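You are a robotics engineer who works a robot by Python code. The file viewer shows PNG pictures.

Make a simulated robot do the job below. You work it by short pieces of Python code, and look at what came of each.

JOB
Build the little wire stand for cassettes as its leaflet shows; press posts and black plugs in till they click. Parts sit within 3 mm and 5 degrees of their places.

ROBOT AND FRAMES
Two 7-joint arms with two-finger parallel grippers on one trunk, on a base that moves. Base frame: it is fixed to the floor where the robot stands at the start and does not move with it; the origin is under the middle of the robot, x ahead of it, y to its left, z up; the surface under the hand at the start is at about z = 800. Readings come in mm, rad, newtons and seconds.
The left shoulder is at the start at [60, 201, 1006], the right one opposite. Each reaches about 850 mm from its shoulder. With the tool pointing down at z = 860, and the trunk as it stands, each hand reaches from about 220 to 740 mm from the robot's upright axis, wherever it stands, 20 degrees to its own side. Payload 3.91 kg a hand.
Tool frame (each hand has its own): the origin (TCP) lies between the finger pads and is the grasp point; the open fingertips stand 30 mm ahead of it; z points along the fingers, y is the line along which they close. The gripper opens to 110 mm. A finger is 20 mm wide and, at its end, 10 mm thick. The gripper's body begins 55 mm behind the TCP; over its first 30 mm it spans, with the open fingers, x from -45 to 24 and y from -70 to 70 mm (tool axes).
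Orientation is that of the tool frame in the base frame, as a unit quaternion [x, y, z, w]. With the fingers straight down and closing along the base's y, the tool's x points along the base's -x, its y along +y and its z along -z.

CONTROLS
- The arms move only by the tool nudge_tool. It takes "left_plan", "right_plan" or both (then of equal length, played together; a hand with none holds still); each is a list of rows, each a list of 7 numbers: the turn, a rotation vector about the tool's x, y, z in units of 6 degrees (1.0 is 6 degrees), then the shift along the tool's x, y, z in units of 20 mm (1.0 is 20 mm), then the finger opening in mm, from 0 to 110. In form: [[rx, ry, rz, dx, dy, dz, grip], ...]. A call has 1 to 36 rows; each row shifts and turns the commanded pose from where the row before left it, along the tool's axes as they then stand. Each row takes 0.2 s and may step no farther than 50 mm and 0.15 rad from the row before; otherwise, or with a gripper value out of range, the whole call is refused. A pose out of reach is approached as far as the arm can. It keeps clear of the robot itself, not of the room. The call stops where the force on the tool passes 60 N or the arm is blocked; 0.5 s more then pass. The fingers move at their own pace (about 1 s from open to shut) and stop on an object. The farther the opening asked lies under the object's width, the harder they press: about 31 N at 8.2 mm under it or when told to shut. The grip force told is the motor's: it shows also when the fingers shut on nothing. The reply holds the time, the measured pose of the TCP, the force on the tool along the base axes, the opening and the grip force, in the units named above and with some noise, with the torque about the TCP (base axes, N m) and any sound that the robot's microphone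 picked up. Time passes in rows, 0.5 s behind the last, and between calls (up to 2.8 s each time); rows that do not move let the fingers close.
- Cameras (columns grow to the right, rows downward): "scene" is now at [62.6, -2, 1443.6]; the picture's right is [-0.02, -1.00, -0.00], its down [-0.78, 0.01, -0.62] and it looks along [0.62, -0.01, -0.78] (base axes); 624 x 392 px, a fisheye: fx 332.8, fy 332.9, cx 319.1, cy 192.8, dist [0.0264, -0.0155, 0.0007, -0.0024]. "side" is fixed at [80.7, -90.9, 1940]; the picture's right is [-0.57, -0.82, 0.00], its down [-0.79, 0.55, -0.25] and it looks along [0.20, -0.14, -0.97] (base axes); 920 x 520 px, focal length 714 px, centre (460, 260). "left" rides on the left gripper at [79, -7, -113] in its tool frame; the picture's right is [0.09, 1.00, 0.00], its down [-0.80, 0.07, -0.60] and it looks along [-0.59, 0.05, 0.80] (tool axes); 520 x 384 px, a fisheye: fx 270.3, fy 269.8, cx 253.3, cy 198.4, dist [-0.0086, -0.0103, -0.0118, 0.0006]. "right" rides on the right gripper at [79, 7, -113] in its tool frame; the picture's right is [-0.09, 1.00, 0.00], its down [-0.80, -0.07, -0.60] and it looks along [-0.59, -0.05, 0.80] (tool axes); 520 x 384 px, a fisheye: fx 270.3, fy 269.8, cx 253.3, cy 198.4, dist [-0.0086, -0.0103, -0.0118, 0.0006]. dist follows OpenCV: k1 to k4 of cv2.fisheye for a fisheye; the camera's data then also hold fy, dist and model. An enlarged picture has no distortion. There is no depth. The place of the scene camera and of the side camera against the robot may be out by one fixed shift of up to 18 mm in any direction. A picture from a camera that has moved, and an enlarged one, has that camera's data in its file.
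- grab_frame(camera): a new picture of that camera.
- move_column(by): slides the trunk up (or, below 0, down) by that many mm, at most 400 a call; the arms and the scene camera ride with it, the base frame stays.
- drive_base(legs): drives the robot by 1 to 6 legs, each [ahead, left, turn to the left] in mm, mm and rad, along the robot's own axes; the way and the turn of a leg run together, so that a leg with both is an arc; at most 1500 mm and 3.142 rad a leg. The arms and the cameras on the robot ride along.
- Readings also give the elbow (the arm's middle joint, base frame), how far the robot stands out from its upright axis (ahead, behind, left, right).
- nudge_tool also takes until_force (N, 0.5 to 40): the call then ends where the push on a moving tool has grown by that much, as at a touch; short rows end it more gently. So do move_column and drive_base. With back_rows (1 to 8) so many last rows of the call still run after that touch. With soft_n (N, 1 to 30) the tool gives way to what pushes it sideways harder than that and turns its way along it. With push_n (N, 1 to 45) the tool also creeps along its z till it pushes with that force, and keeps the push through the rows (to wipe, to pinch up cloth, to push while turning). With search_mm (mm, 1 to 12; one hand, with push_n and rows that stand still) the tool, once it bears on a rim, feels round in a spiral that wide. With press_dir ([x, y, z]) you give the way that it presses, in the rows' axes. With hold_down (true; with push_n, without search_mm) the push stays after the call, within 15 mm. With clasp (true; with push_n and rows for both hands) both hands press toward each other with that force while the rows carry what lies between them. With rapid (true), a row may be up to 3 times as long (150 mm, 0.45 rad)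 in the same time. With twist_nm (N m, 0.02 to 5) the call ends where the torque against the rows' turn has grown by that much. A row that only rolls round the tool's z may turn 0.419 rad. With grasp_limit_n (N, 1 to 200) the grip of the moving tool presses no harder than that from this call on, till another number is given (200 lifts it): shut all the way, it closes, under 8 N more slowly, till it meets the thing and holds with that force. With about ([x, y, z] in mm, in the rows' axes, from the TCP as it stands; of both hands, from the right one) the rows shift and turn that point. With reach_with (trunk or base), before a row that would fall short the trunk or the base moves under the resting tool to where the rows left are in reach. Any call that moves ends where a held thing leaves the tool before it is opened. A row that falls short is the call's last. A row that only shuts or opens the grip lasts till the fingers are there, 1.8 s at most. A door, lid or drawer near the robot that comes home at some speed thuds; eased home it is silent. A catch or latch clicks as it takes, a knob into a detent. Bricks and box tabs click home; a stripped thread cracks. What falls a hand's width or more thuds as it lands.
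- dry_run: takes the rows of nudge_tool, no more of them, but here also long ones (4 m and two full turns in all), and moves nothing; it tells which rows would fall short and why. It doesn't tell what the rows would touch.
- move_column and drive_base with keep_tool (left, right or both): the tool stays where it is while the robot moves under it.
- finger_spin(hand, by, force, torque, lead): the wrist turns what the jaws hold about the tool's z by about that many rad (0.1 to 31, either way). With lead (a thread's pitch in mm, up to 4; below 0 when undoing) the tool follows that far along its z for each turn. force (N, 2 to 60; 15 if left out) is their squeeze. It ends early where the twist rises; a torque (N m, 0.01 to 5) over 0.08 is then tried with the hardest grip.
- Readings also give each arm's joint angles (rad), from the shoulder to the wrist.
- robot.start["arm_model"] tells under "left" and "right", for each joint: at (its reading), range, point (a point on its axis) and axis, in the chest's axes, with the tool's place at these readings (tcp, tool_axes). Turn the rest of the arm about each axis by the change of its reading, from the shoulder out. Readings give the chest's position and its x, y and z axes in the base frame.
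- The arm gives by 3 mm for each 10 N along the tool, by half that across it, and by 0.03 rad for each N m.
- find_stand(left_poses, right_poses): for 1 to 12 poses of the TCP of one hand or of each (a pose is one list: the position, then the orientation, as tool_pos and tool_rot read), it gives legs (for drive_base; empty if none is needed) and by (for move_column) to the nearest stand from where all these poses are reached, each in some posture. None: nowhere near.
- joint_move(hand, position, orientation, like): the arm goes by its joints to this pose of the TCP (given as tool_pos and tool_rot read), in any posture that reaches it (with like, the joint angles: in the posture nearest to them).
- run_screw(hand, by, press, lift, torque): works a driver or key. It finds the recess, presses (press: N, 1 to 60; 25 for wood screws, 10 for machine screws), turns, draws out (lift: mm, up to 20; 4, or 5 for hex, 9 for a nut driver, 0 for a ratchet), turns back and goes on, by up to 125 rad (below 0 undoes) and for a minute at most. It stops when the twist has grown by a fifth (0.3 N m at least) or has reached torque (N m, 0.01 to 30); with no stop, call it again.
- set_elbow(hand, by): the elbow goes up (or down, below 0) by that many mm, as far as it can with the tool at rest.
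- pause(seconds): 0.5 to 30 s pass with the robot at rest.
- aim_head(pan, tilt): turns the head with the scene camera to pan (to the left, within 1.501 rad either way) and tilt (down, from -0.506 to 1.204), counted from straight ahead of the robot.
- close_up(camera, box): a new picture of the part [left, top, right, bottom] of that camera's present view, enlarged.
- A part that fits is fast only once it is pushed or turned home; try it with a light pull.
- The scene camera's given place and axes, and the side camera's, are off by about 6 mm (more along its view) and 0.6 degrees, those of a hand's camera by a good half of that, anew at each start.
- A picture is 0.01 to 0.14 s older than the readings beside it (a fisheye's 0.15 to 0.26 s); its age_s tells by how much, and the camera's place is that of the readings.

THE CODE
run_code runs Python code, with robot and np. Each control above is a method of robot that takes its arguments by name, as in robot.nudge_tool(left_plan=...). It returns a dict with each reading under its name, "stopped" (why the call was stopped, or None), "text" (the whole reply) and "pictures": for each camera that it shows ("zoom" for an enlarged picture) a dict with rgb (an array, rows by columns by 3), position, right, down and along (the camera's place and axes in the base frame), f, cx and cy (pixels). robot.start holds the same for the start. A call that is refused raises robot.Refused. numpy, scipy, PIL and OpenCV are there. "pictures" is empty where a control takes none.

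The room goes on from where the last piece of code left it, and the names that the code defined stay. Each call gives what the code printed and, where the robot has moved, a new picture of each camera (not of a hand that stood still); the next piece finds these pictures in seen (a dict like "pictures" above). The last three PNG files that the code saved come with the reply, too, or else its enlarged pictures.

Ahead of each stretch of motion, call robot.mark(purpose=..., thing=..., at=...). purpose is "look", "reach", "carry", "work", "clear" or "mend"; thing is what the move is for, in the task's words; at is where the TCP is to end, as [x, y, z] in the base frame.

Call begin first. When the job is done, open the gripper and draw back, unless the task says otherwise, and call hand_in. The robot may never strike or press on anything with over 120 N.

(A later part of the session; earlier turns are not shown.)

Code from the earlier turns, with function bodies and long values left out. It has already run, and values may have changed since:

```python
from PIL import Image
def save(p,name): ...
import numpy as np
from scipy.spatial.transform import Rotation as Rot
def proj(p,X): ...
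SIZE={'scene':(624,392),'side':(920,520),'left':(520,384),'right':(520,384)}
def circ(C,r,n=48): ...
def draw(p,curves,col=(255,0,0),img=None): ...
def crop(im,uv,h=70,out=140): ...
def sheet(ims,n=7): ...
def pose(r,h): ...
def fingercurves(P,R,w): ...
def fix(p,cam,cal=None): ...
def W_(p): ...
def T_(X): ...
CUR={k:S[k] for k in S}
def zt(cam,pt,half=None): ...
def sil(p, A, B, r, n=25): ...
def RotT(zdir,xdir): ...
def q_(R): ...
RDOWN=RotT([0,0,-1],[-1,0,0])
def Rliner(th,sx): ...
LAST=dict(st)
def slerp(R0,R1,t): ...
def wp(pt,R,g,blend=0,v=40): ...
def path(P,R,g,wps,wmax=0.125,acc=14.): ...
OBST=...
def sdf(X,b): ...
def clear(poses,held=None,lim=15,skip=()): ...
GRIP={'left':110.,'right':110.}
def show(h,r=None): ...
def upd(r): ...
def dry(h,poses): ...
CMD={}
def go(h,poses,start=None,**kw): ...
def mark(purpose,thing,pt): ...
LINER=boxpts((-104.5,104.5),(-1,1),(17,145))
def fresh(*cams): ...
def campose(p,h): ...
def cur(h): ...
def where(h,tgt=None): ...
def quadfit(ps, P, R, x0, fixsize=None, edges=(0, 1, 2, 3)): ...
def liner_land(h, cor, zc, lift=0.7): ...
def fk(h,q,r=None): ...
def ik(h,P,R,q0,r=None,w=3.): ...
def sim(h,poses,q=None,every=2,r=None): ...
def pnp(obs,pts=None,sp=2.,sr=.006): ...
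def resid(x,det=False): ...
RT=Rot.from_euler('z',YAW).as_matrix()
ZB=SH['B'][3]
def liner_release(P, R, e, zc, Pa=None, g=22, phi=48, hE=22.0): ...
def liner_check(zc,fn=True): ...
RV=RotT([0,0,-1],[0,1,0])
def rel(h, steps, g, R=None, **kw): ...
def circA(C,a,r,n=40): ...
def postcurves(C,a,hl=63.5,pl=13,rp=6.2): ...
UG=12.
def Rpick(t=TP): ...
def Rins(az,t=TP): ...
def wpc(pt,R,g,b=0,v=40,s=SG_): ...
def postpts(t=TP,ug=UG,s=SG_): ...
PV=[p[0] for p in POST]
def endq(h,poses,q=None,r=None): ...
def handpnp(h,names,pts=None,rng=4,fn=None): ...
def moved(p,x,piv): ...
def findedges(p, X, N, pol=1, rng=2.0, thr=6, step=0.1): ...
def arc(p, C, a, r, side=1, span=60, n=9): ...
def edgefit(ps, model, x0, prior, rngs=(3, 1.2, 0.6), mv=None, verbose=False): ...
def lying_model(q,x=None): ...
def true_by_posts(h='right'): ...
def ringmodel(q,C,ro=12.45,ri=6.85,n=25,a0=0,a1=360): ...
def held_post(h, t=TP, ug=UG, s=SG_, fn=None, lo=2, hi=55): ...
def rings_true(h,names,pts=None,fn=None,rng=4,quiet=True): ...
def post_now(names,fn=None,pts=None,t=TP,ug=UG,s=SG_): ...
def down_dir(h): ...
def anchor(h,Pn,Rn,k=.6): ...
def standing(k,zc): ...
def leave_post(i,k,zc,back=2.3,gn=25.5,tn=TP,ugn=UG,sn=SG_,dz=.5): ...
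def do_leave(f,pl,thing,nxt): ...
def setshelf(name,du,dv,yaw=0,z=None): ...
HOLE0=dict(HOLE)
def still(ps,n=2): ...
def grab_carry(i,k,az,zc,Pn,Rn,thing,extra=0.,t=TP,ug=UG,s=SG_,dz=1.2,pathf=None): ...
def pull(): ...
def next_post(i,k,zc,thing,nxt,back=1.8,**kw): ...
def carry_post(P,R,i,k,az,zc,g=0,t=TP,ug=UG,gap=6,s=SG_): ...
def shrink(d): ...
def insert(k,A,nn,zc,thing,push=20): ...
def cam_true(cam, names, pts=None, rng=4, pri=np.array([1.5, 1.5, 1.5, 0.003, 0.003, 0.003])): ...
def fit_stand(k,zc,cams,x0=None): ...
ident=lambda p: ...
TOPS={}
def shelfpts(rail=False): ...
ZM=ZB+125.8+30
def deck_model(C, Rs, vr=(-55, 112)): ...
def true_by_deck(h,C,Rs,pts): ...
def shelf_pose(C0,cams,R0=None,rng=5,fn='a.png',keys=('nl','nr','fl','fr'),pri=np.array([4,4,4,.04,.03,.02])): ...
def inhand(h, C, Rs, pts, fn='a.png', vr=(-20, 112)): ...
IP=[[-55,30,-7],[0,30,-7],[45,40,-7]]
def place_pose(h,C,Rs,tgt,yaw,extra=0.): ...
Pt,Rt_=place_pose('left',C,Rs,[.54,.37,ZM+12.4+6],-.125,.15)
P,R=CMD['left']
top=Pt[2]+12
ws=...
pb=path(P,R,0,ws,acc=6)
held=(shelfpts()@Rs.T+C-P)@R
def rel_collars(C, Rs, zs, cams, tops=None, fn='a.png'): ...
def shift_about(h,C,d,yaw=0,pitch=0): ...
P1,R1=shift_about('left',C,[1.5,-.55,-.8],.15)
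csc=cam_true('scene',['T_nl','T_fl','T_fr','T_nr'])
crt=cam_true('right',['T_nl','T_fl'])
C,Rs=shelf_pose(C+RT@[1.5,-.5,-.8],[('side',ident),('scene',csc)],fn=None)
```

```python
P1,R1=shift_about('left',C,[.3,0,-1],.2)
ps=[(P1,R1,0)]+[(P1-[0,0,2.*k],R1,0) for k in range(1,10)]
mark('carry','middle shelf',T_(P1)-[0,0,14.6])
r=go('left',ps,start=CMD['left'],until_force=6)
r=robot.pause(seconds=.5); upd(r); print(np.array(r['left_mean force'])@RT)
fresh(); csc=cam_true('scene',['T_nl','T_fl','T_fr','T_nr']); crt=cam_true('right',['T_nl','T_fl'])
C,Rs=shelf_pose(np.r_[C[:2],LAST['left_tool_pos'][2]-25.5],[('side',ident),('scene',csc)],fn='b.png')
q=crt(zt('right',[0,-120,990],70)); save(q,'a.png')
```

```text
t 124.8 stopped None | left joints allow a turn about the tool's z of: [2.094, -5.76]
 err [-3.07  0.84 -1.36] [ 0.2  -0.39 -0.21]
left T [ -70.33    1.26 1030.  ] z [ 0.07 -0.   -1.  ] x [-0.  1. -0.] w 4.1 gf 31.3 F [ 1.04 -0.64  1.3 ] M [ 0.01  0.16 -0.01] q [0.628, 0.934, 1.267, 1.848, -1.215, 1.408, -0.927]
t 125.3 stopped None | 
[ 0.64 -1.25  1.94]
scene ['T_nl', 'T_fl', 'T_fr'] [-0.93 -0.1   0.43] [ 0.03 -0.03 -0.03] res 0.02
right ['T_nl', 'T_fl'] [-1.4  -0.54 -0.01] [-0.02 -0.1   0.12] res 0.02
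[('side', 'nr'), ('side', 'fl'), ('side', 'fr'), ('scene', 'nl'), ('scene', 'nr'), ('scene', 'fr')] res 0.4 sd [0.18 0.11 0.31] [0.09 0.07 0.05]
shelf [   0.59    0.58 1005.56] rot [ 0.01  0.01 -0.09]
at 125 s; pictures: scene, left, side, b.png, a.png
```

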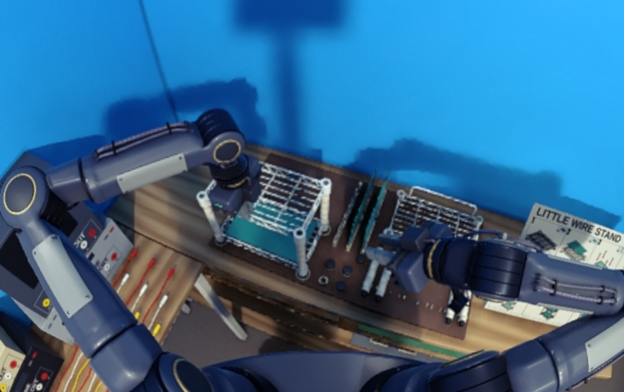

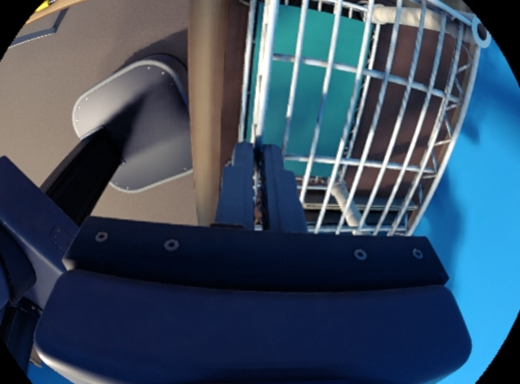

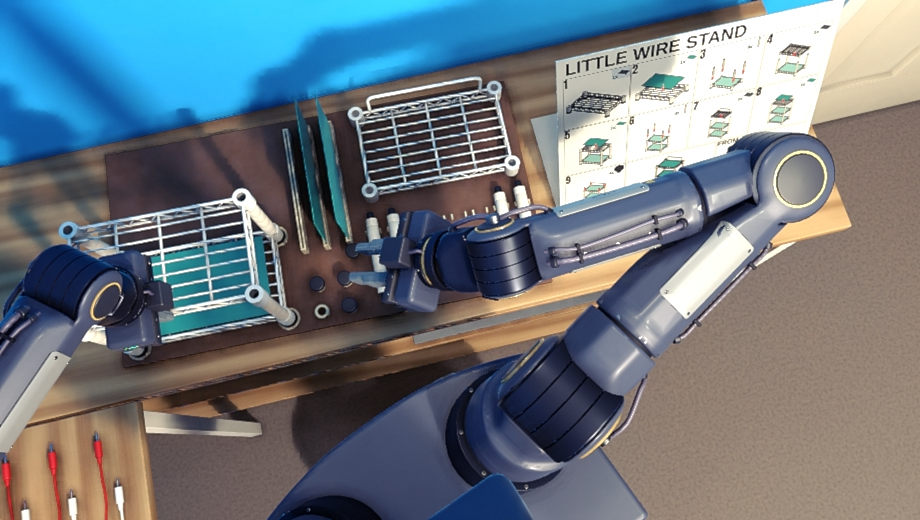

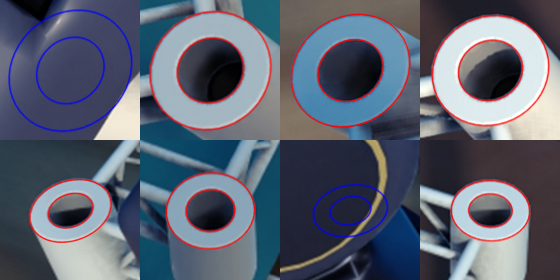

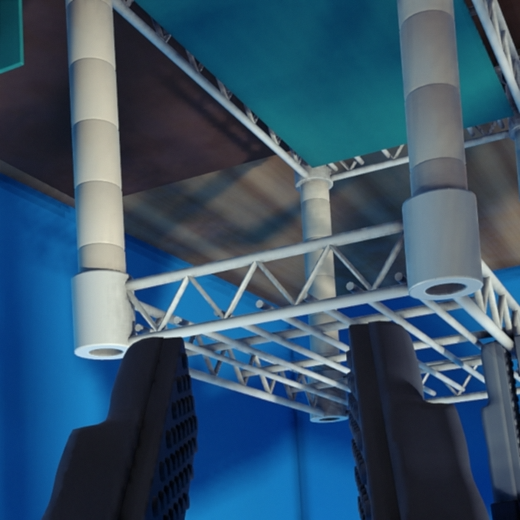

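```python
ZM=1005.7
for k in list(OBST):
    if k.startswith('post_') or k=='M': del OBST[k]
OBST['B']=((-82.5,83.5),(-132.5,133.5),(800,ZM))
OBST['rhand']=((-190,-45),(-500,-262),(1050,1260))
CMD['left']=(pose(LAST,'left')[0]*.5+.5*(W_(T_(C)+[-70.5,0,25])),CMD['left'][1])
P,R=CMD['left']
LV=-237.7
f=[(P,R,24)]
p1=path(P,R,24,[dict(P=P+[0,0,45],R=R,g=24,b=25,v=25),wp([110,-190,1075],slerp(RV,RDOWN,.85),24,45),wp([140.7,LV,1010],RDOWN,24,20),wp([140.7,LV,954],RDOWN,24,0,20)])
print(len(p1),clear(p1[1:],lim=20))
dzM=ZM-ZB
def liner_carry(P,R,lv,zc,h=1100):
    z=zc-ZB
    return path(P,R,0,[wp([140.7,lv,h],RDOWN,0,30,30),wp([75,-90,1030+z],slerp(RDOWN,Rliner(20,1),.45),0,70),wp([-72,0,955+z],Rliner(19,1),0,30),wp([-72,0,905+z],Rliner(18,1),0,0,20)])
p2=liner_carry(*p1[-1][:2],LV,ZM)
print(len(p2),clear(p2[3:],LINER,30,skip=('L3',)))
print(dry('left',p1+p2)); sim('left',p1+p2,every=5)
```

```text
19 {('fing', 'L2'): (13.7, 17), ('fing', 'L3'): (8.2, 17)}
24 {('held', 'L2'): (26.5, 2), ('held', 'B'): (-19.3, 5)}
every row is in reach
0 [ 0.62  0.93  1.27  1.83 -1.19  1.43 -0.93] 0.0 elbow [-333.  184. 1272.]
5 [ 0.27  0.97  1.16  1.57 -1.13  1.51 -0.42] 0.0 elbow [-258.  129. 1289.]
10 [-0.1   1.15  1.    1.15 -1.11  1.58  0.15] 0.0 elbow [-176.   36. 1276.]
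15 [-0.38  1.45  0.88  0.7  -1.14  1.53  0.56] 0.0 elbow [-123.  -72. 1214.]
20 [-0.37  1.47  0.87  0.71 -1.15  1.51  0.56] 0.0 elbow [-123.  -71. 1210.]
25 [-0.39  1.22  0.9   0.79 -1.16  1.65  0.44] 0.0 elbow [-152.  -52. 1285.]
30 [-0.06  0.82  0.97  1.46 -1.38  1.37  0.21] 0.0 elbow [-250.   56. 1357.]
35 [ 0.41  0.5   1.07  2.14 -1.91  0.85  0.29] 0.0 elbow [-379.  107. 1392.]
40 [ 1.14  0.91  1.33  2.49 -2.86  0.78  0.13] 0.1 elbow [-468.  217. 1247.]
42 [ 1.18  1.16  1.34  2.49 -2.86  0.86 -0.11] 0.0 elbow [-468.  235. 1163.]
at 125 s; pictures: scene, side
```

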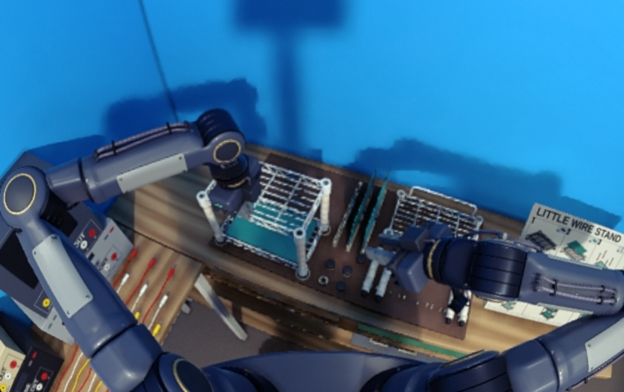

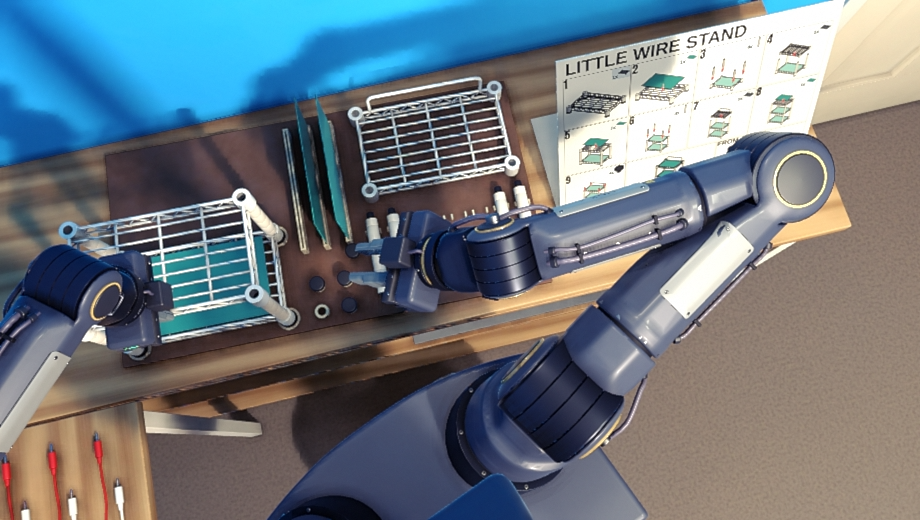

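```python
def liner_carry(P,R,lv,zc,h=1125):
    z=zc-ZB; Rl=Rliner(20,1)
    return path(P,R,0,[wp([138,lv,h],RDOWN,0,30,30),wp([112,lv+55,1035+z],slerp(RDOWN,Rl,.2),0,40),wp([30,-50,1035+z],slerp(RDOWN,Rl,.6),0,50),wp([-72,0,955+z],Rliner(19,1),0,30),wp([-72,0,906+z],Rliner(18,1),0,0,20)])
p2=liner_carry(*p1[-1][:2],LV,ZM)
c=clear(p2[3:],LINER,30,skip=('L3',)); d=dry('left',p1+p2); print(len(p2),c,d)
mark('clear','middle shelf',T_(CMD['left'][0])); r=go('left',f,start=CMD['left'])
mark('reach','second liner',[140.7,LV,954]); r=go('left',still(p1),start=CMD['left'])
fresh(); P,R=where('left')
q=zt('left',T_(P+R@[0,0,20]),45); Image.fromarray(draw(q,fingercurves(P,R,LAST['left_width']))).save('a.png')
csc=cam_true('scene',['T_nl','T_fl','T_fr','T_nr'])
C,Rs=shelf_pose(W_([.55,.5,ZM]),[('side',ident),('scene',csc)],fn='b.png')
```

```text
25 {('held', 'B'): (10.3, 21)} every row is in reach
t 127.1 stopped None | left joints allow a turn about the tool's z of: [2.094, -5.76]
 err [-1.95  0.47 -2.06] [ 0.21 -0.31 -0.14]
left T [ -70.59    1.37 1029.8 ] z [ 0.07 -0.   -1.  ] x [-0.  1. -0.] w 24.0 gf 0.0 F [ 0.41 -0.7  -0.1 ] M [0.01 0.03 0.03] q [0.628, 0.932, 1.267, 1.848, -1.213, 1.408, -0.927]
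t 131.4 stopped None | left joints allow a turn about the tool's z of: [3.491, -2.443]
 err [ 1.85 -1.69 -3.22] [-0.23 -0.1  -0.23]
left T [ 140.68 -237.23  953.9 ] z [ 0.01 -0.01 -1.  ] x [-1.    0.   -0.01] w 24.0 gf 0.0 F [ 0.49 -0.12  0.1 ] M [ 0.   -0.01  0.02] q [-0.346, 1.491, 0.838, 0.759, -1.15, 1.44, 0.583]
left at [ 142.55 -239.39  950.78] z [0.002, -0.004, -1.0] x [-1.0, 0.004, -0.002] err [ 1.85 -1.69 -3.22] [-0.23 -0.1  -0.23]
scene ['T_nl', 'T_fl', 'T_fr'] [-0.96  0.05  0.28] [ 0.02 -0.03 -0.04] res 0.02
[('side', 'nl'), ('side', 'nr'), ('side', 'fl'), ('scene', 'nl'), ('scene', 'nr'), ('scene', 'fr')] res 0.44 sd [0.19 0.11 0.31] [0.09 0.08 0.05]
shelf [   0.56    0.6  1005.2 ] rot [ 0.03  0.02 -0.02]
at 131 s; pictures: scene, left, side, a.png, b.png
```

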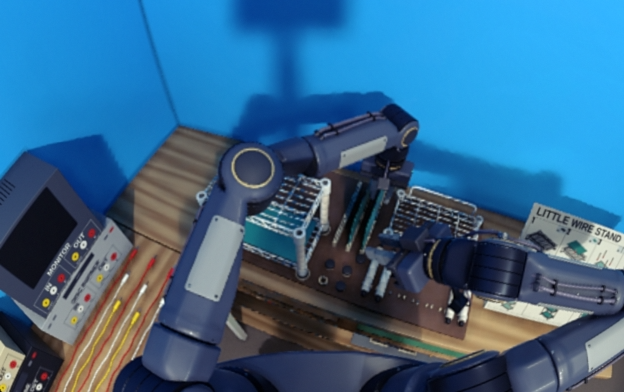

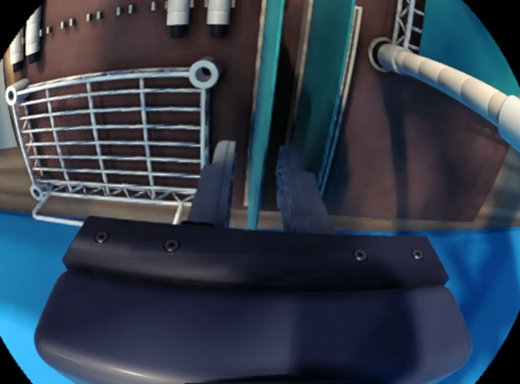

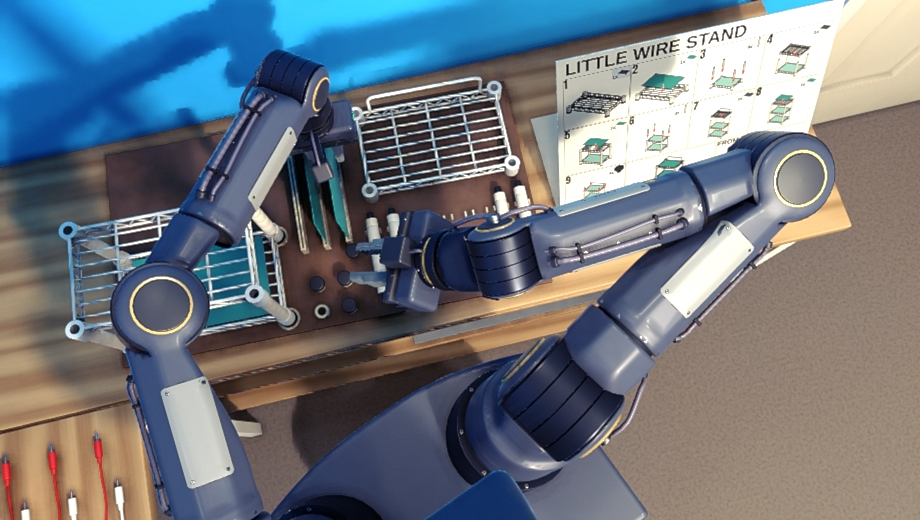

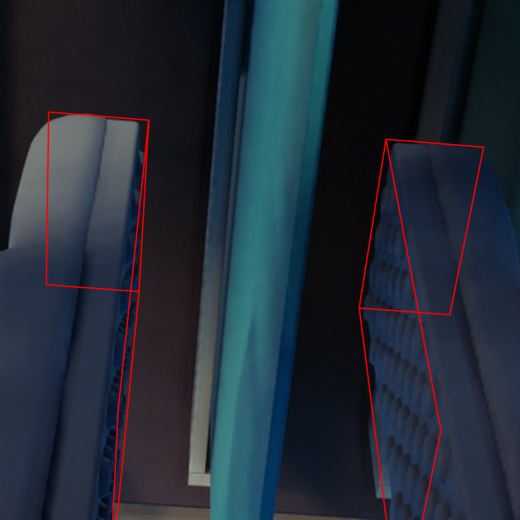

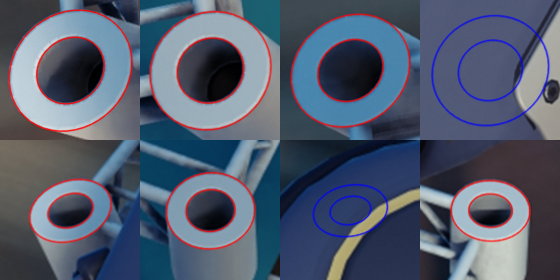

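```python
P,R=CMD['left']; p2=liner_carry(P,R,LV,ZM)
mark('carry','second liner',T_(p2[-1][0]))
r=go('left',[(P,R,0)]+still(p2),start=(P,R)); del OBST['L3']
print(T_(LAST['left_elbow']))
SC=np.array([.55,.5])
def liner_meas(x0=None,zc=ZM):
    global csc
    fresh(); csc=cam_true('scene',REF); P,R=cur('left'); c=T_(P+R@[0,0,82]); a=zt('side',c,72); b=csc(zt('scene',c,72))
    x,cor,s=quadfit([a,b],P,R,[0,1,80,-.5,0,0,208.7,128.4] if x0 is None else x0,fixsize=(208.7,128.4)); print(x[:6],round(s)); print(T_(cor[:4]))
    Image.fromarray(draw(a,[cor])).save('a.png'); Image.fromarray(draw(b,[cor])).save('b.png'); return x,cor
REF=['T_nl','T_fl','T_fr','T_nr']
x,cor=liner_meas()
```

```text
t 137.7 stopped None | left joints allow a turn about the tool's z of: [2.793, -4.014]
 err [ 1.82  0.65 -2.9 ] [-0.09  0.05 -0.  ]
left T [ -71.75    2.28 1059.5 ] z [ 0.95 -0.   -0.31] x [ 0.  1. -0.] w 0.4 gf 30.6 F [-0.08  0.18  0.5 ] M [0.03 0.03 0.01] q [1.197, 1.173, 1.37, 2.491, -2.834, 0.859, -0.138]
[-469.23  236.38 1155.7 ]
scene ['T_nl', 'T_fl', 'T_fr'] [-0.87 -0.05 -0.38] [-0.   -0.06  0.01] res 0.06
[-0.09  2.57 79.71 -0.37  0.05 -0.24] 236
[[  67.36  104.9  1016.57]
 [  67.79 -103.8  1017.66]
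 [ -54.54 -103.85 1056.66]
 [ -54.97  104.85 1055.57]]
at 138 s; pictures: scene, left, side, a.png, b.png
```

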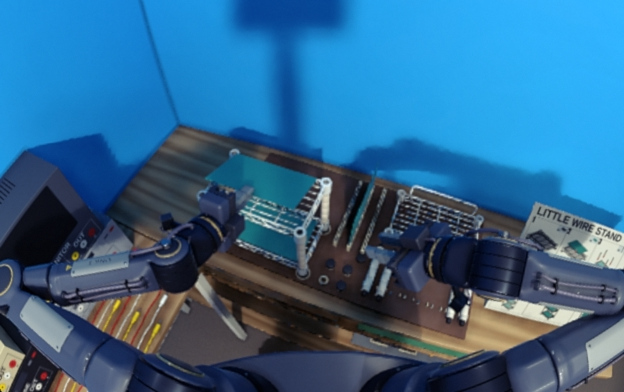

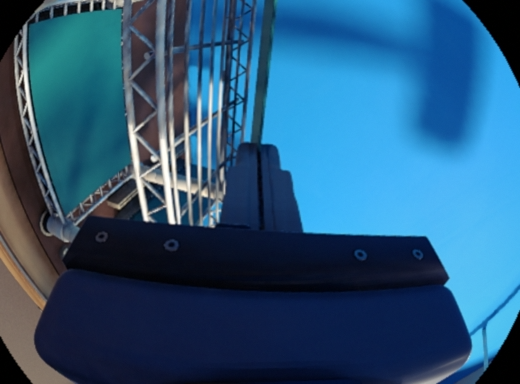

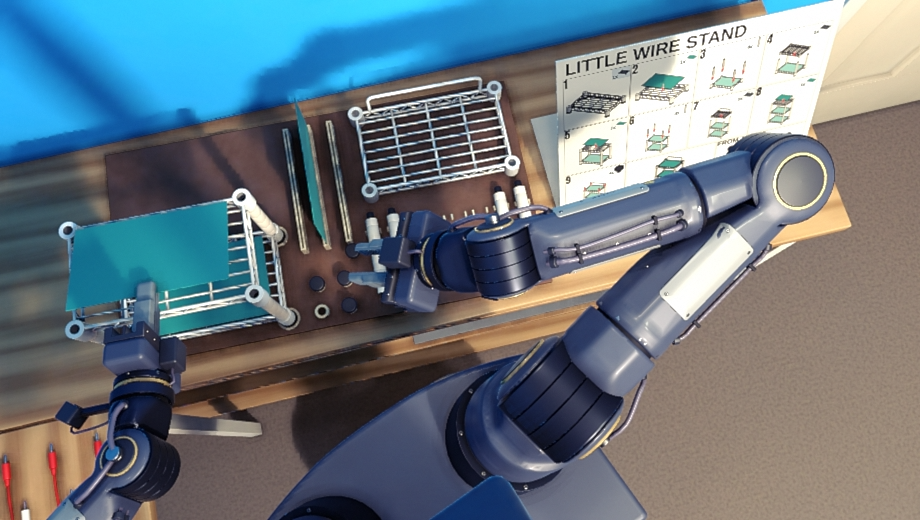

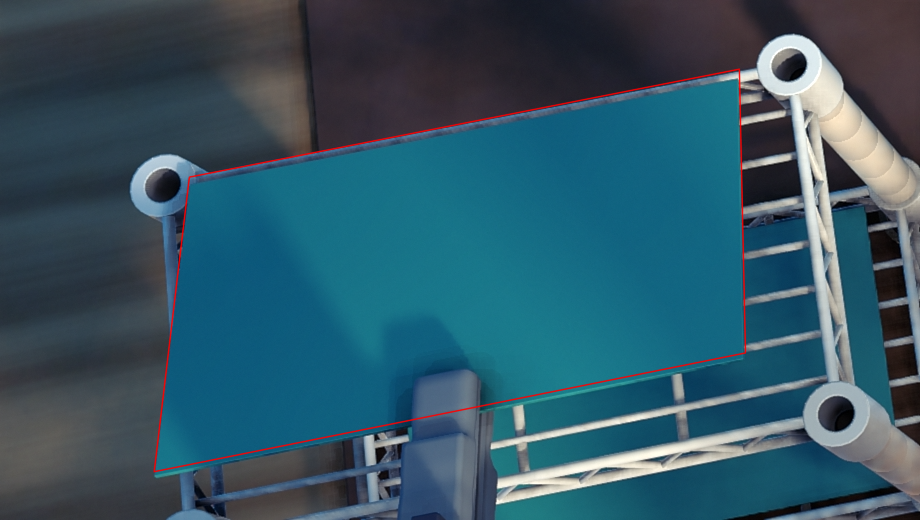

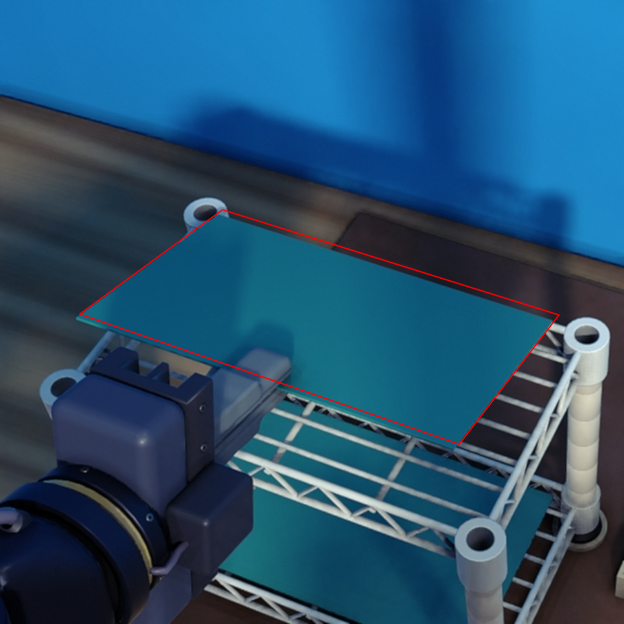

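```python
def liner_meas(starts=(74,77,80,83),x0=None):
    global csc
    fresh(); csc=cam_true('scene',REF); P,R=cur('left'); c=T_(P+R@[0,0,82]); a=zt('side',c,72); b=csc(zt('scene',c,72))
    res=[quadfit([a,b],P,R,[0,1,z,-.5,0,0,208.7,128.4],fixsize=(208.7,128.4)) for z in starts]
    x,cor,s=max(res,key=lambda t:t[2]); print(x[:6],round(s)); print(T_(cor[:4]))
    Image.fromarray(draw(a,[cor])).save('a.png'); Image.fromarray(draw(b,[cor])).save('b.png'); return x,cor
x,cor=liner_meas()
q=zt('left',T_(cur('left')[0]+cur('left')[1]@[20,0,20]),45); save(q,'c.png')
```

```text
scene ['T_nl', 'T_fl', 'T_fr'] [-1.06 -0.07 -0.44] [-0.   -0.07  0.01] res 0.07
[ 1.27 -0.24 78.26 -0.47  0.01  0.09] 368
[[  65.4   106.21 1014.99]
 [  65.32 -102.49 1014.99]
 [ -57.09 -102.45 1053.78]
 [ -57.    106.25 1053.78]]
at 138 s; pictures: a.png, b.png, c.png
```

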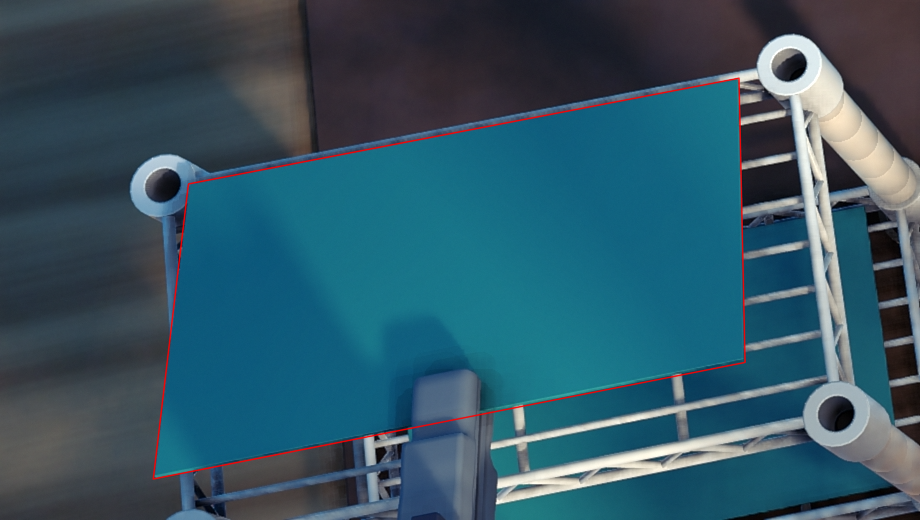

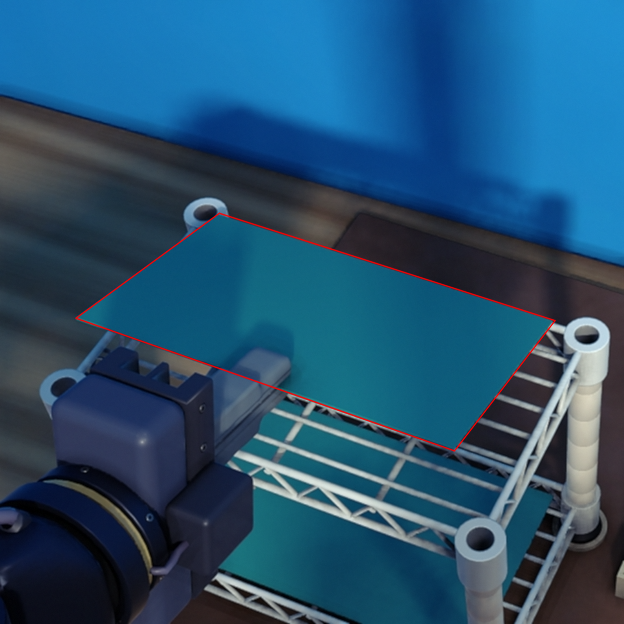

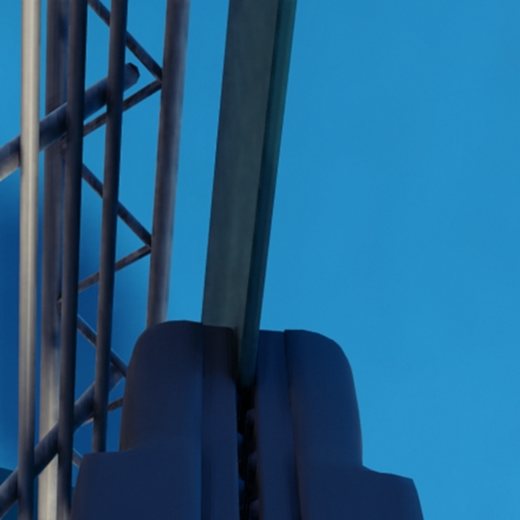

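```python
def liner_stage1(cor,zc,e=14.3,g=20,phi=38,hE=22.,bias=-1.2):
    c=T_(cor); far=(c[0]+c[1])/2; near=(c[2]+c[3])/2; P,R=CMD['left']
    ft=np.array([SC[0]+64+bias,SC[1],zc-5.6+2.4]); d=ft-far; d[:2]=shrink(d[:2])
    Pt=P+RT@d; out=path(P,R,0,[dict(P=Pt,R=R,g=0,b=0,v=8)])+[(Pt,R,g)]
    Etrue=W_(near+ft-far)-R[:,1]*g/2; E0=Pt+R@[0,-g/2,e]
    E1=E0+W_([ft[0]-np.sqrt(128**2-hE**2),ft[1],zc-5.6+hE])-Etrue
    th0=np.arcsin(-R[2,2]); n=5
    for k in range(1,n+1):
        t=k/n; t=t*t*(3-2*t)*.5+t*.5; Rk=Rot.from_rotvec(RT[:,1]*(np.radians(phi)-th0)*t).as_matrix()@R
        out.append((E0+(E1-E0)*t-Rk@[0,-g/2,e],Rk,g))
    return out
ps=liner_stage1(cor,ZM); print(len(ps),dry('left',ps))
mark('carry','second liner',T_(ps[-1][0]))
r=go('left',still(ps),start=CMD['left'])
def liner_rest(zc,tilt=0.,du=(-2,0,2,4)):
    global csc
    fresh(); csc=cam_true('scene',REF); c=np.array([SC[0],SC[1],zc-4.6+64*np.sin(np.radians(tilt))]); a=zt('side',c,72); b=csc(zt('scene',c,72))
    res=[quadfit([a,b],W_(c),Rliner(tilt,1),[0,0,z,0,0,0,208.7,128.4],fixsize=(208.7,128.4)) for z in du]
    x,cor,s=max(res,key=lambda t:t[2]); print('dv,dz,du,rot',x[:6],round(s)); print(T_(cor[:4]))
    Image.fromarray(draw(a,[cor])).save('a.png'); Image.fromarray(draw(b,[cor])).save('b.png'); return x,cor
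x,cor=liner_rest(ZM,10)
```

```text
8 every row is in reach
t 140.2 stopped None | left joints allow a turn about the tool's z of: [3.665, -4.014]
 err [ 0.47 -0.52 -2.94] [ 0.03 -0.6  -0.  ]
left T [ -69.19   -0.64 1042.4 ] z [ 0.79 -0.   -0.61] x [0. 1. 0.] w 20.3 gf 0.6 F [-0.09 -0.04 -0.1 ] M [-0.    0.01  0.01] q [1.059, 0.96, 1.396, 2.384, -2.243, 0.848, -0.325]
scene ['T_nl', 'T_fl', 'T_fr'] [-0.3   0.   -0.61] [-0.01 -0.04 -0.01] res 0.06
dv,dz,du,rot [-0.2  -0.57  2.85 -0.5   0.13  0.01] 371
[[  66.35  104.79 1000.62]
 [  66.81 -103.91 1000.5 ]
 [ -59.83 -104.19 1021.7 ]
 [ -60.29  104.51 1021.82]]
at 140 s; pictures: scene, left, side, a.png, b.png
```

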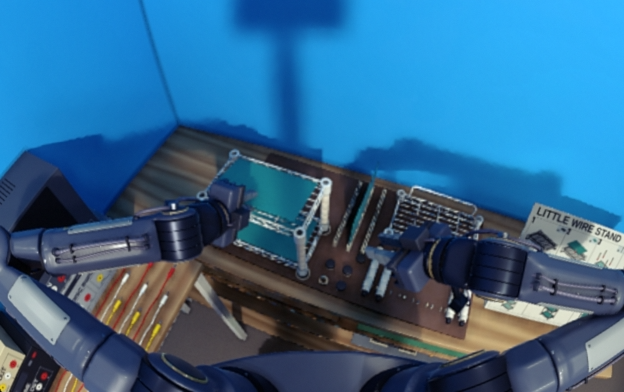

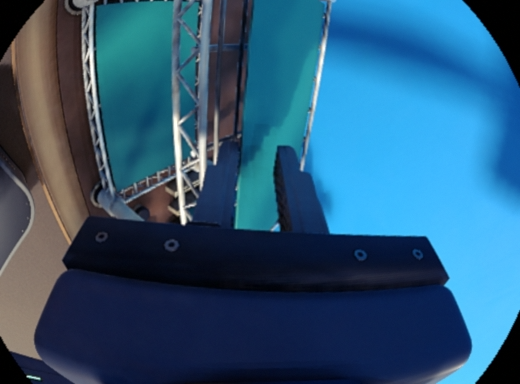

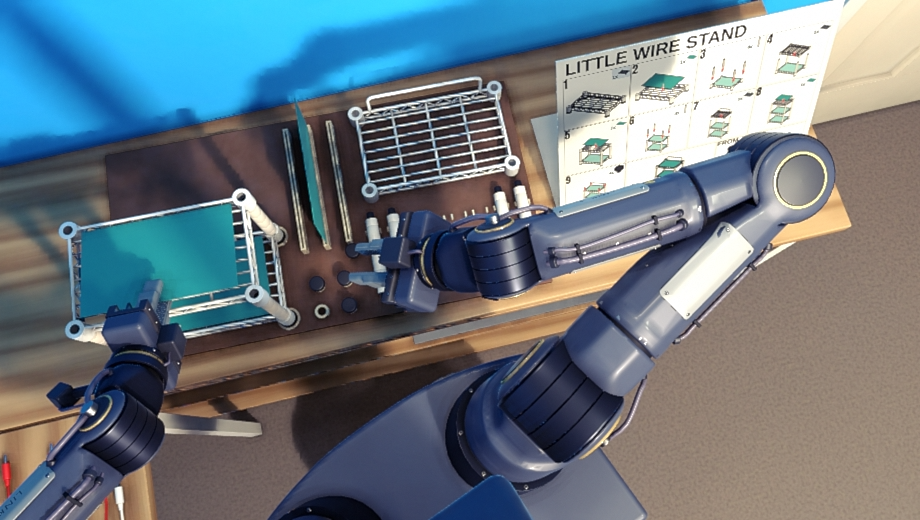

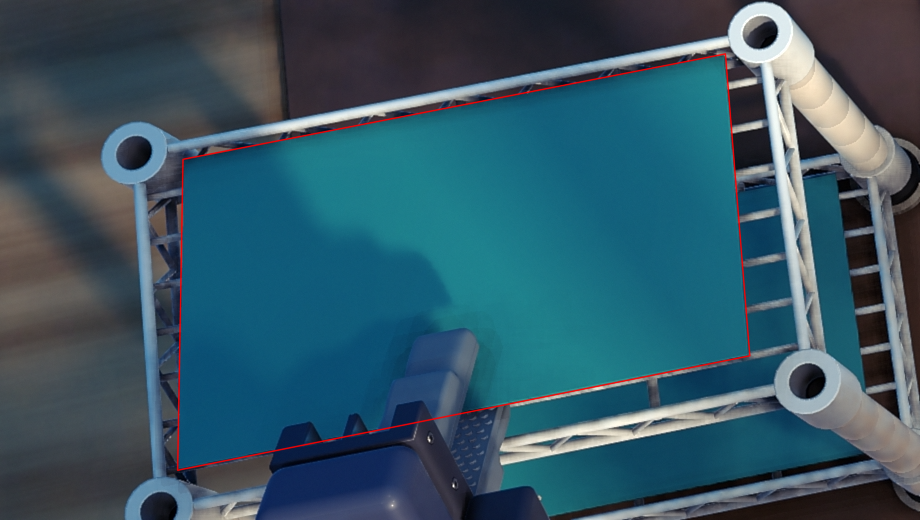

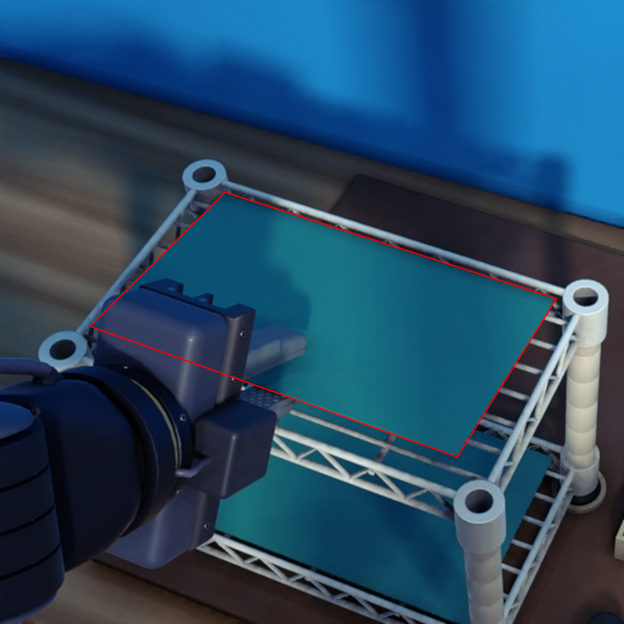

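```python
def liner_stage2(g=20):
    P1,R1=CMD['left']; return [(P1-R1[:,2]*s-R1[:,1]*dz,R1,g) for s,dz in ((3,.5),(8,1.2),(14,2),(21,2.3),(32,2),(46,0),(55,0))]
ps=liner_stage2()
mark('clear','second liner',T_(ps[-1][0]))
r=go('left',still(ps,1),start=CMD['left'])
x,cor=liner_rest(ZM)
```

```text
t 142.3 stopped None | left joints allow a turn about the tool's z of: [3.665, -4.014]
 err [-0.22 -0.33 -5.53] [ 0.05 -0.53  0.05]
left T [-111.55    1.15 1074.5 ] z [ 0.79 -0.   -0.61] x [0. 1. 0.] w 20.3 gf 0.1 F [-0.22  0.01  0.2 ] M [-0.03 -0.01 -0.01] q [1.271, 0.796, 1.616, 2.482, -2.053, 0.756, -0.365]
scene ['T_nl', 'T_fl', 'T_fr'] [-0.43 -0.02 -0.6 ] [-0.01 -0.04 -0.  ] res 0.06
dv,dz,du,rot [ 0.57 -0.27  1.38 -0.25 -0.66 -0.11] 349
[[  67.33  104.67 1000.92]
 [  64.91 -104.02 1001.3 ]
 [ -63.48 -102.53 1000.74]
 [ -61.06  106.16 1000.35]]
at 142 s; pictures: scene, left, side, a.png, b.png
```

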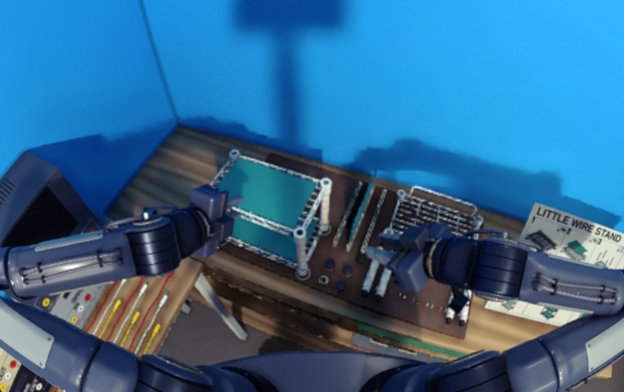

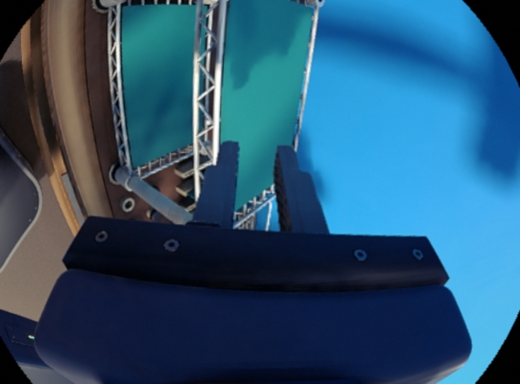

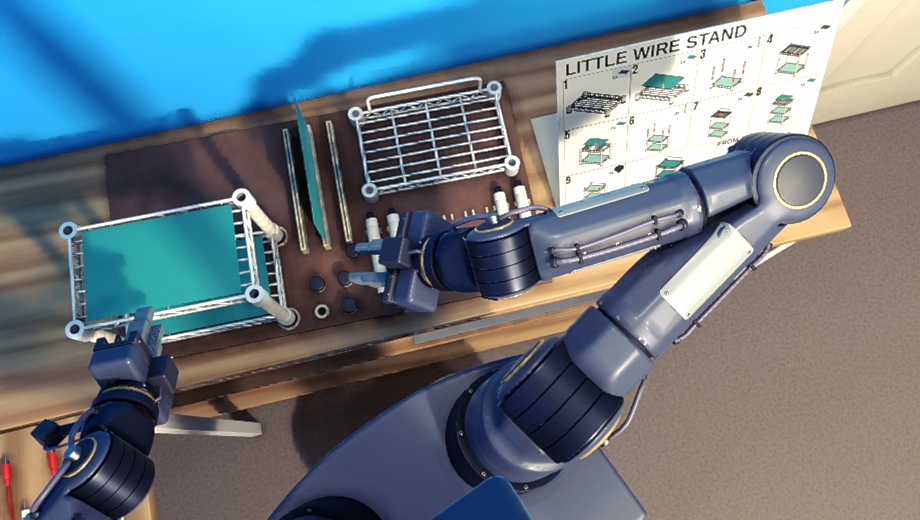

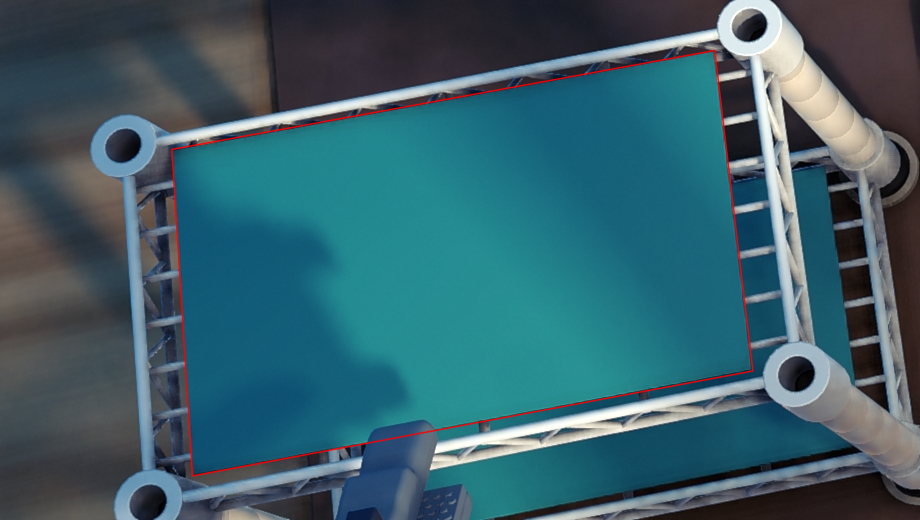

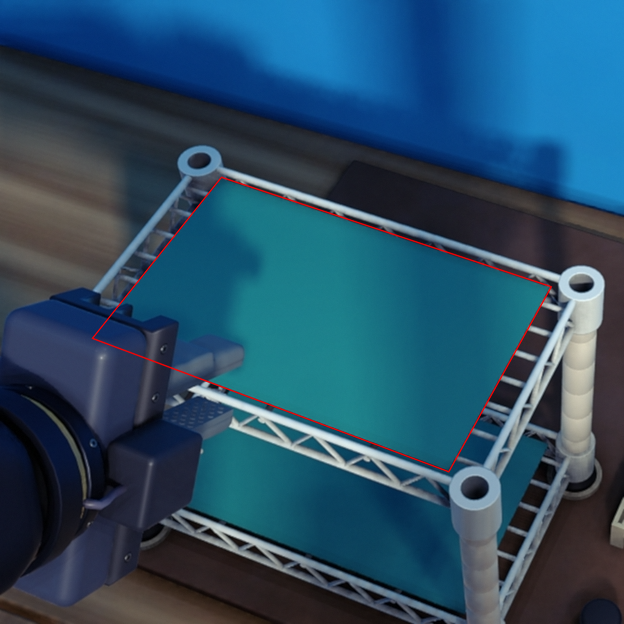

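```python
del OBST['rhand']
def armclear(h,q,r=None):
    pts=T_(fk(h,q,r)[2]); X=np.vstack([np.linspace(pts[1],pts[3],12),np.linspace(pts[3],pts[5],12)])
    # distance to the leaflet's face (left edge and top included)
    a=np.array([2,-578,808.]); e=np.array([153,0,254.]); L_=np.linalg.norm(e); e/=L_
    t=np.clip((X-a)@e,0,L_); N=a+t[:,None]*e; N[:,1]=np.minimum(X[:,1],-578)
    out={'leaflet':np.linalg.norm(X-N,axis=1).min()-55}
    for n,b in OBST.items(): out[n]=sdf(X,b).min()-55
    k=min(out,key=out.get); return k,round(out[k])
w=wpc([UG+1.5-10,PV[6]+10,935],Rpick(),25.5)
qlike,e=ik('right',w['P'],w['R'],np.array([0.15,0.8,-0.3,1.65,-0.05,1.3,0.05])); print(qlike,e,T_(fk('right',qlike)[2][3]))
q0=np.array(LAST['right_joint angles']); ps=[]
for t in np.linspace(0,1,11):
    q=q0+(qlike-q0)*t; P,R,_=fk('right',q); ps.append((P,R,27)); print(round(t,1),T_(P).round(),RT.T@R[:,2],armclear('right',q),T_(fk('right',q)[2][3]).round())
print(clear(ps,lim=40))
P,R=CMD['left']
Rpk=RotT([.5,0,-.866],[0,1,0])
pa=path(P,R,20,[wp([-110,120,1105],slerp(R,Rpk,.5),24,60),wp([10,265,1130],Rpk,24)])
print(clear(pa,lim=30),dry('left',pa)); sim('left',pa,every=4)
```

```text
[ 0.18  0.73 -0.35  1.64 -0.09  1.36  0.05] 0.0031435043335696685 [ -38.92 -498.79 1358.39]
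0.0 [ -81. -290. 1081.] [ 0.29  0.71 -0.64] ('leaflet', 250) [-109. -746. 1214.]
0.1 [ -79. -295. 1034.] [ 0.13  0.58 -0.8 ] ('leaflet', 236) [ -85. -724. 1225.]
0.2 [ -82. -309.  990.] [-0.04  0.42 -0.91] ('leaflet', 214) [ -65. -701. 1238.]
0.3 [ -87. -329.  954.] [-0.2   0.25 -0.95] ('leaflet', 195) [ -48. -676. 1252.]
0.4 [ -90. -354.  928.] [-0.35  0.1  -0.93] ('leaflet', 177) [ -35. -649. 1266.]
0.5 [ -88. -381.  912.] [-0.48 -0.02 -0.88] ('leaflet', 163) [ -26. -623. 1281.]
0.6 [ -80. -408.  905.] [-0.57 -0.1  -0.81] ('leaflet', 146) [ -21. -596. 1296.]
0.7 [ -65. -432.  906.] [-0.64 -0.12 -0.76] ('leaflet', 126) [ -20. -570. 1312.]
0.8 [ -43. -452.  915.] [-0.68 -0.11 -0.72] ('leaflet', 100) [ -23. -545. 1328.]
0.9 [ -14. -470.  931.] [-0.68 -0.06 -0.73] ('leaflet', 71) [ -29. -521. 1343.]
1.0 [  20. -484.  955.] [-0.64  0.   -0.77] ('leaflet', 51) [ -39. -499. 1358.]
{('body', 'leaflet'): (23.7, 10)}
{} every row is in reach
0 [ 1.3   0.76  1.63  2.45 -1.96  0.72 -0.44] 0.0 elbow [-509.  194. 1286.]
4 [ 1.37  0.85  1.7   1.98 -1.31  0.92 -1.31] 0.0 elbow [-526.  204. 1258.]
8 [ 0.96  0.96  1.5   1.31 -1.24  1.23 -1.67] 0.0 elbow [-415.  218. 1238.]
10 [ 0.88  0.98  1.47  1.18 -1.25  1.29 -1.74] 0.0 elbow [-392.  215. 1236.]
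at 142 s; pictures: scene, side
```

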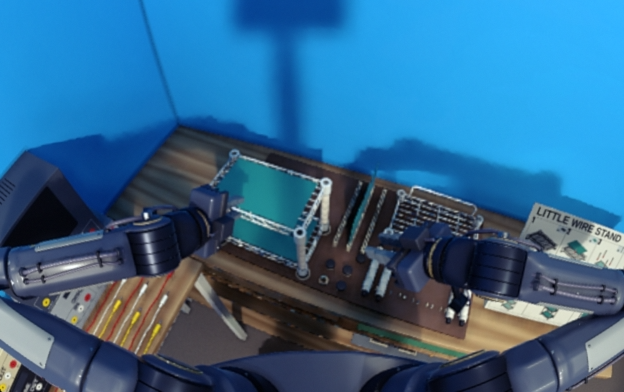

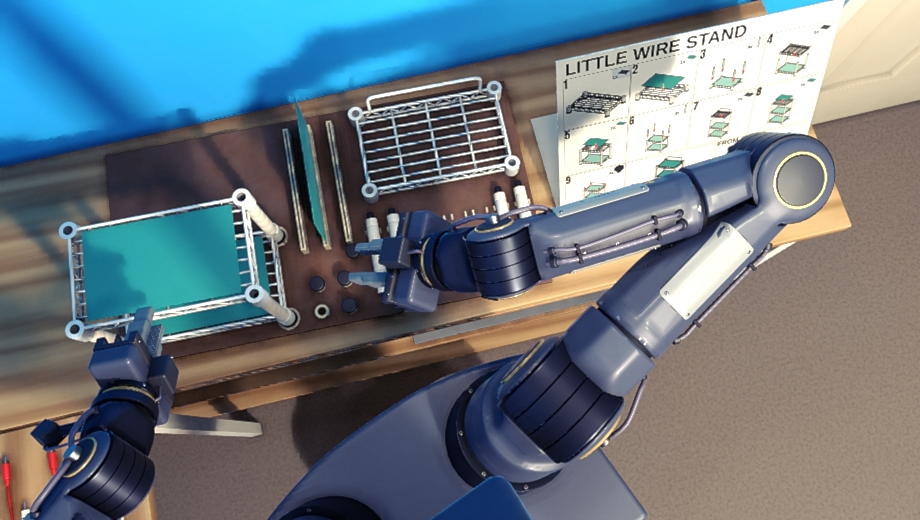

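```python
mark('clear','second liner',[10,265,1130]); r=go('left',pa,start=CMD['left'])
mark('reach','fifth post',T_(wpc([UG+1.5,PV[6],819.5],Rpick(),0)['P']))
r=robot.joint_move(hand='right',position=w['P'].tolist(),orientation=q_(w['R']),like=qlike.tolist()); upd(r); show('right'); print(T_(LAST['right_elbow']))
CMD['right']=(w['P'],w['R']); GRIP['right']=27.5
if not r['stopped'] and np.abs(np.array(LAST['right_joint angles'])-qlike).max()<.35:
    pg=path(w['P'],w['R'],24.4,[wpc([UG+1.5,PV[6],852],Rpick(),24.4,12,25),wpc([UG+1.5,PV[6],820],Rpick(),24.4,0,12)])
    print(clear(pg,lim=20))
    r=go('right',still(pg),start=CMD['right'])
    Pn,Rn=true_by_posts()
```

```text
t 144.9 stopped None | left joints allow a turn about the tool's z of: [1.222, -5.585]
 err [ 0.79 -1.   -2.95] [ 0.   -0.23 -0.2 ]
left T [  10.92  264.44 1129.3 ] z [ 0.5  -0.01 -0.86] x [ 0.01  1.   -0.  ] w 23.6 gf 0.0 F [0.18 0.84 0.1 ] M [0.01 0.01 0.  ] q [0.878, 0.929, 1.384, 1.183, -1.154, 1.227, -1.763]
t 149.2 stopped None | 
right T [  20.1  -484.15  955.  ] z [-0.65  0.   -0.76] x [-0.76  0.    0.65] w 27.5 gf 0.2 F [0.35 0.7  0.1 ] M [ 0.03 -0.02 -0.04] q [0.183, 0.721, -0.356, 1.644, -0.087, 1.36, 0.045]
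[ -38.71 -502.06 1358.  ]
{('body', 'leaflet'): (13.6, 5), ('fing', 'p6'): (2.7, 7), ('fing', 'p7'): (3.4, 7), ('fing', 'bench'): (2.8, 7), ('body', 'T'): (16.0, 7)}
t 151.2 stopped None | right joints allow a turn about the tool's z of: [3.84, -3.665]
 err [-2.82 -0.36  2.14] [ 0.09 -0.1   0.04]
right T [  30.92 -494.62  840.8 ] z [-0.64  0.   -0.77] x [-0.77  0.    0.64] w 24.6 gf 0.0 F [-0.1  -0.26  0.4 ] M [-0.01 -0.01 -0.03] q [0.311, 1.004, -0.332, 1.52, -0.068, 1.176, -0.005]
true-reported [ 2.37 -0.14 -1.12] [ 0.9   0.23 -0.03] (82, 80, 0.013) [0.18 0.15 0.26] true-cmd [-0.44 -0.5   1.02] [0.98 0.13 0.01]
at 151 s; pictures: scene, right, left, side, a.png
```

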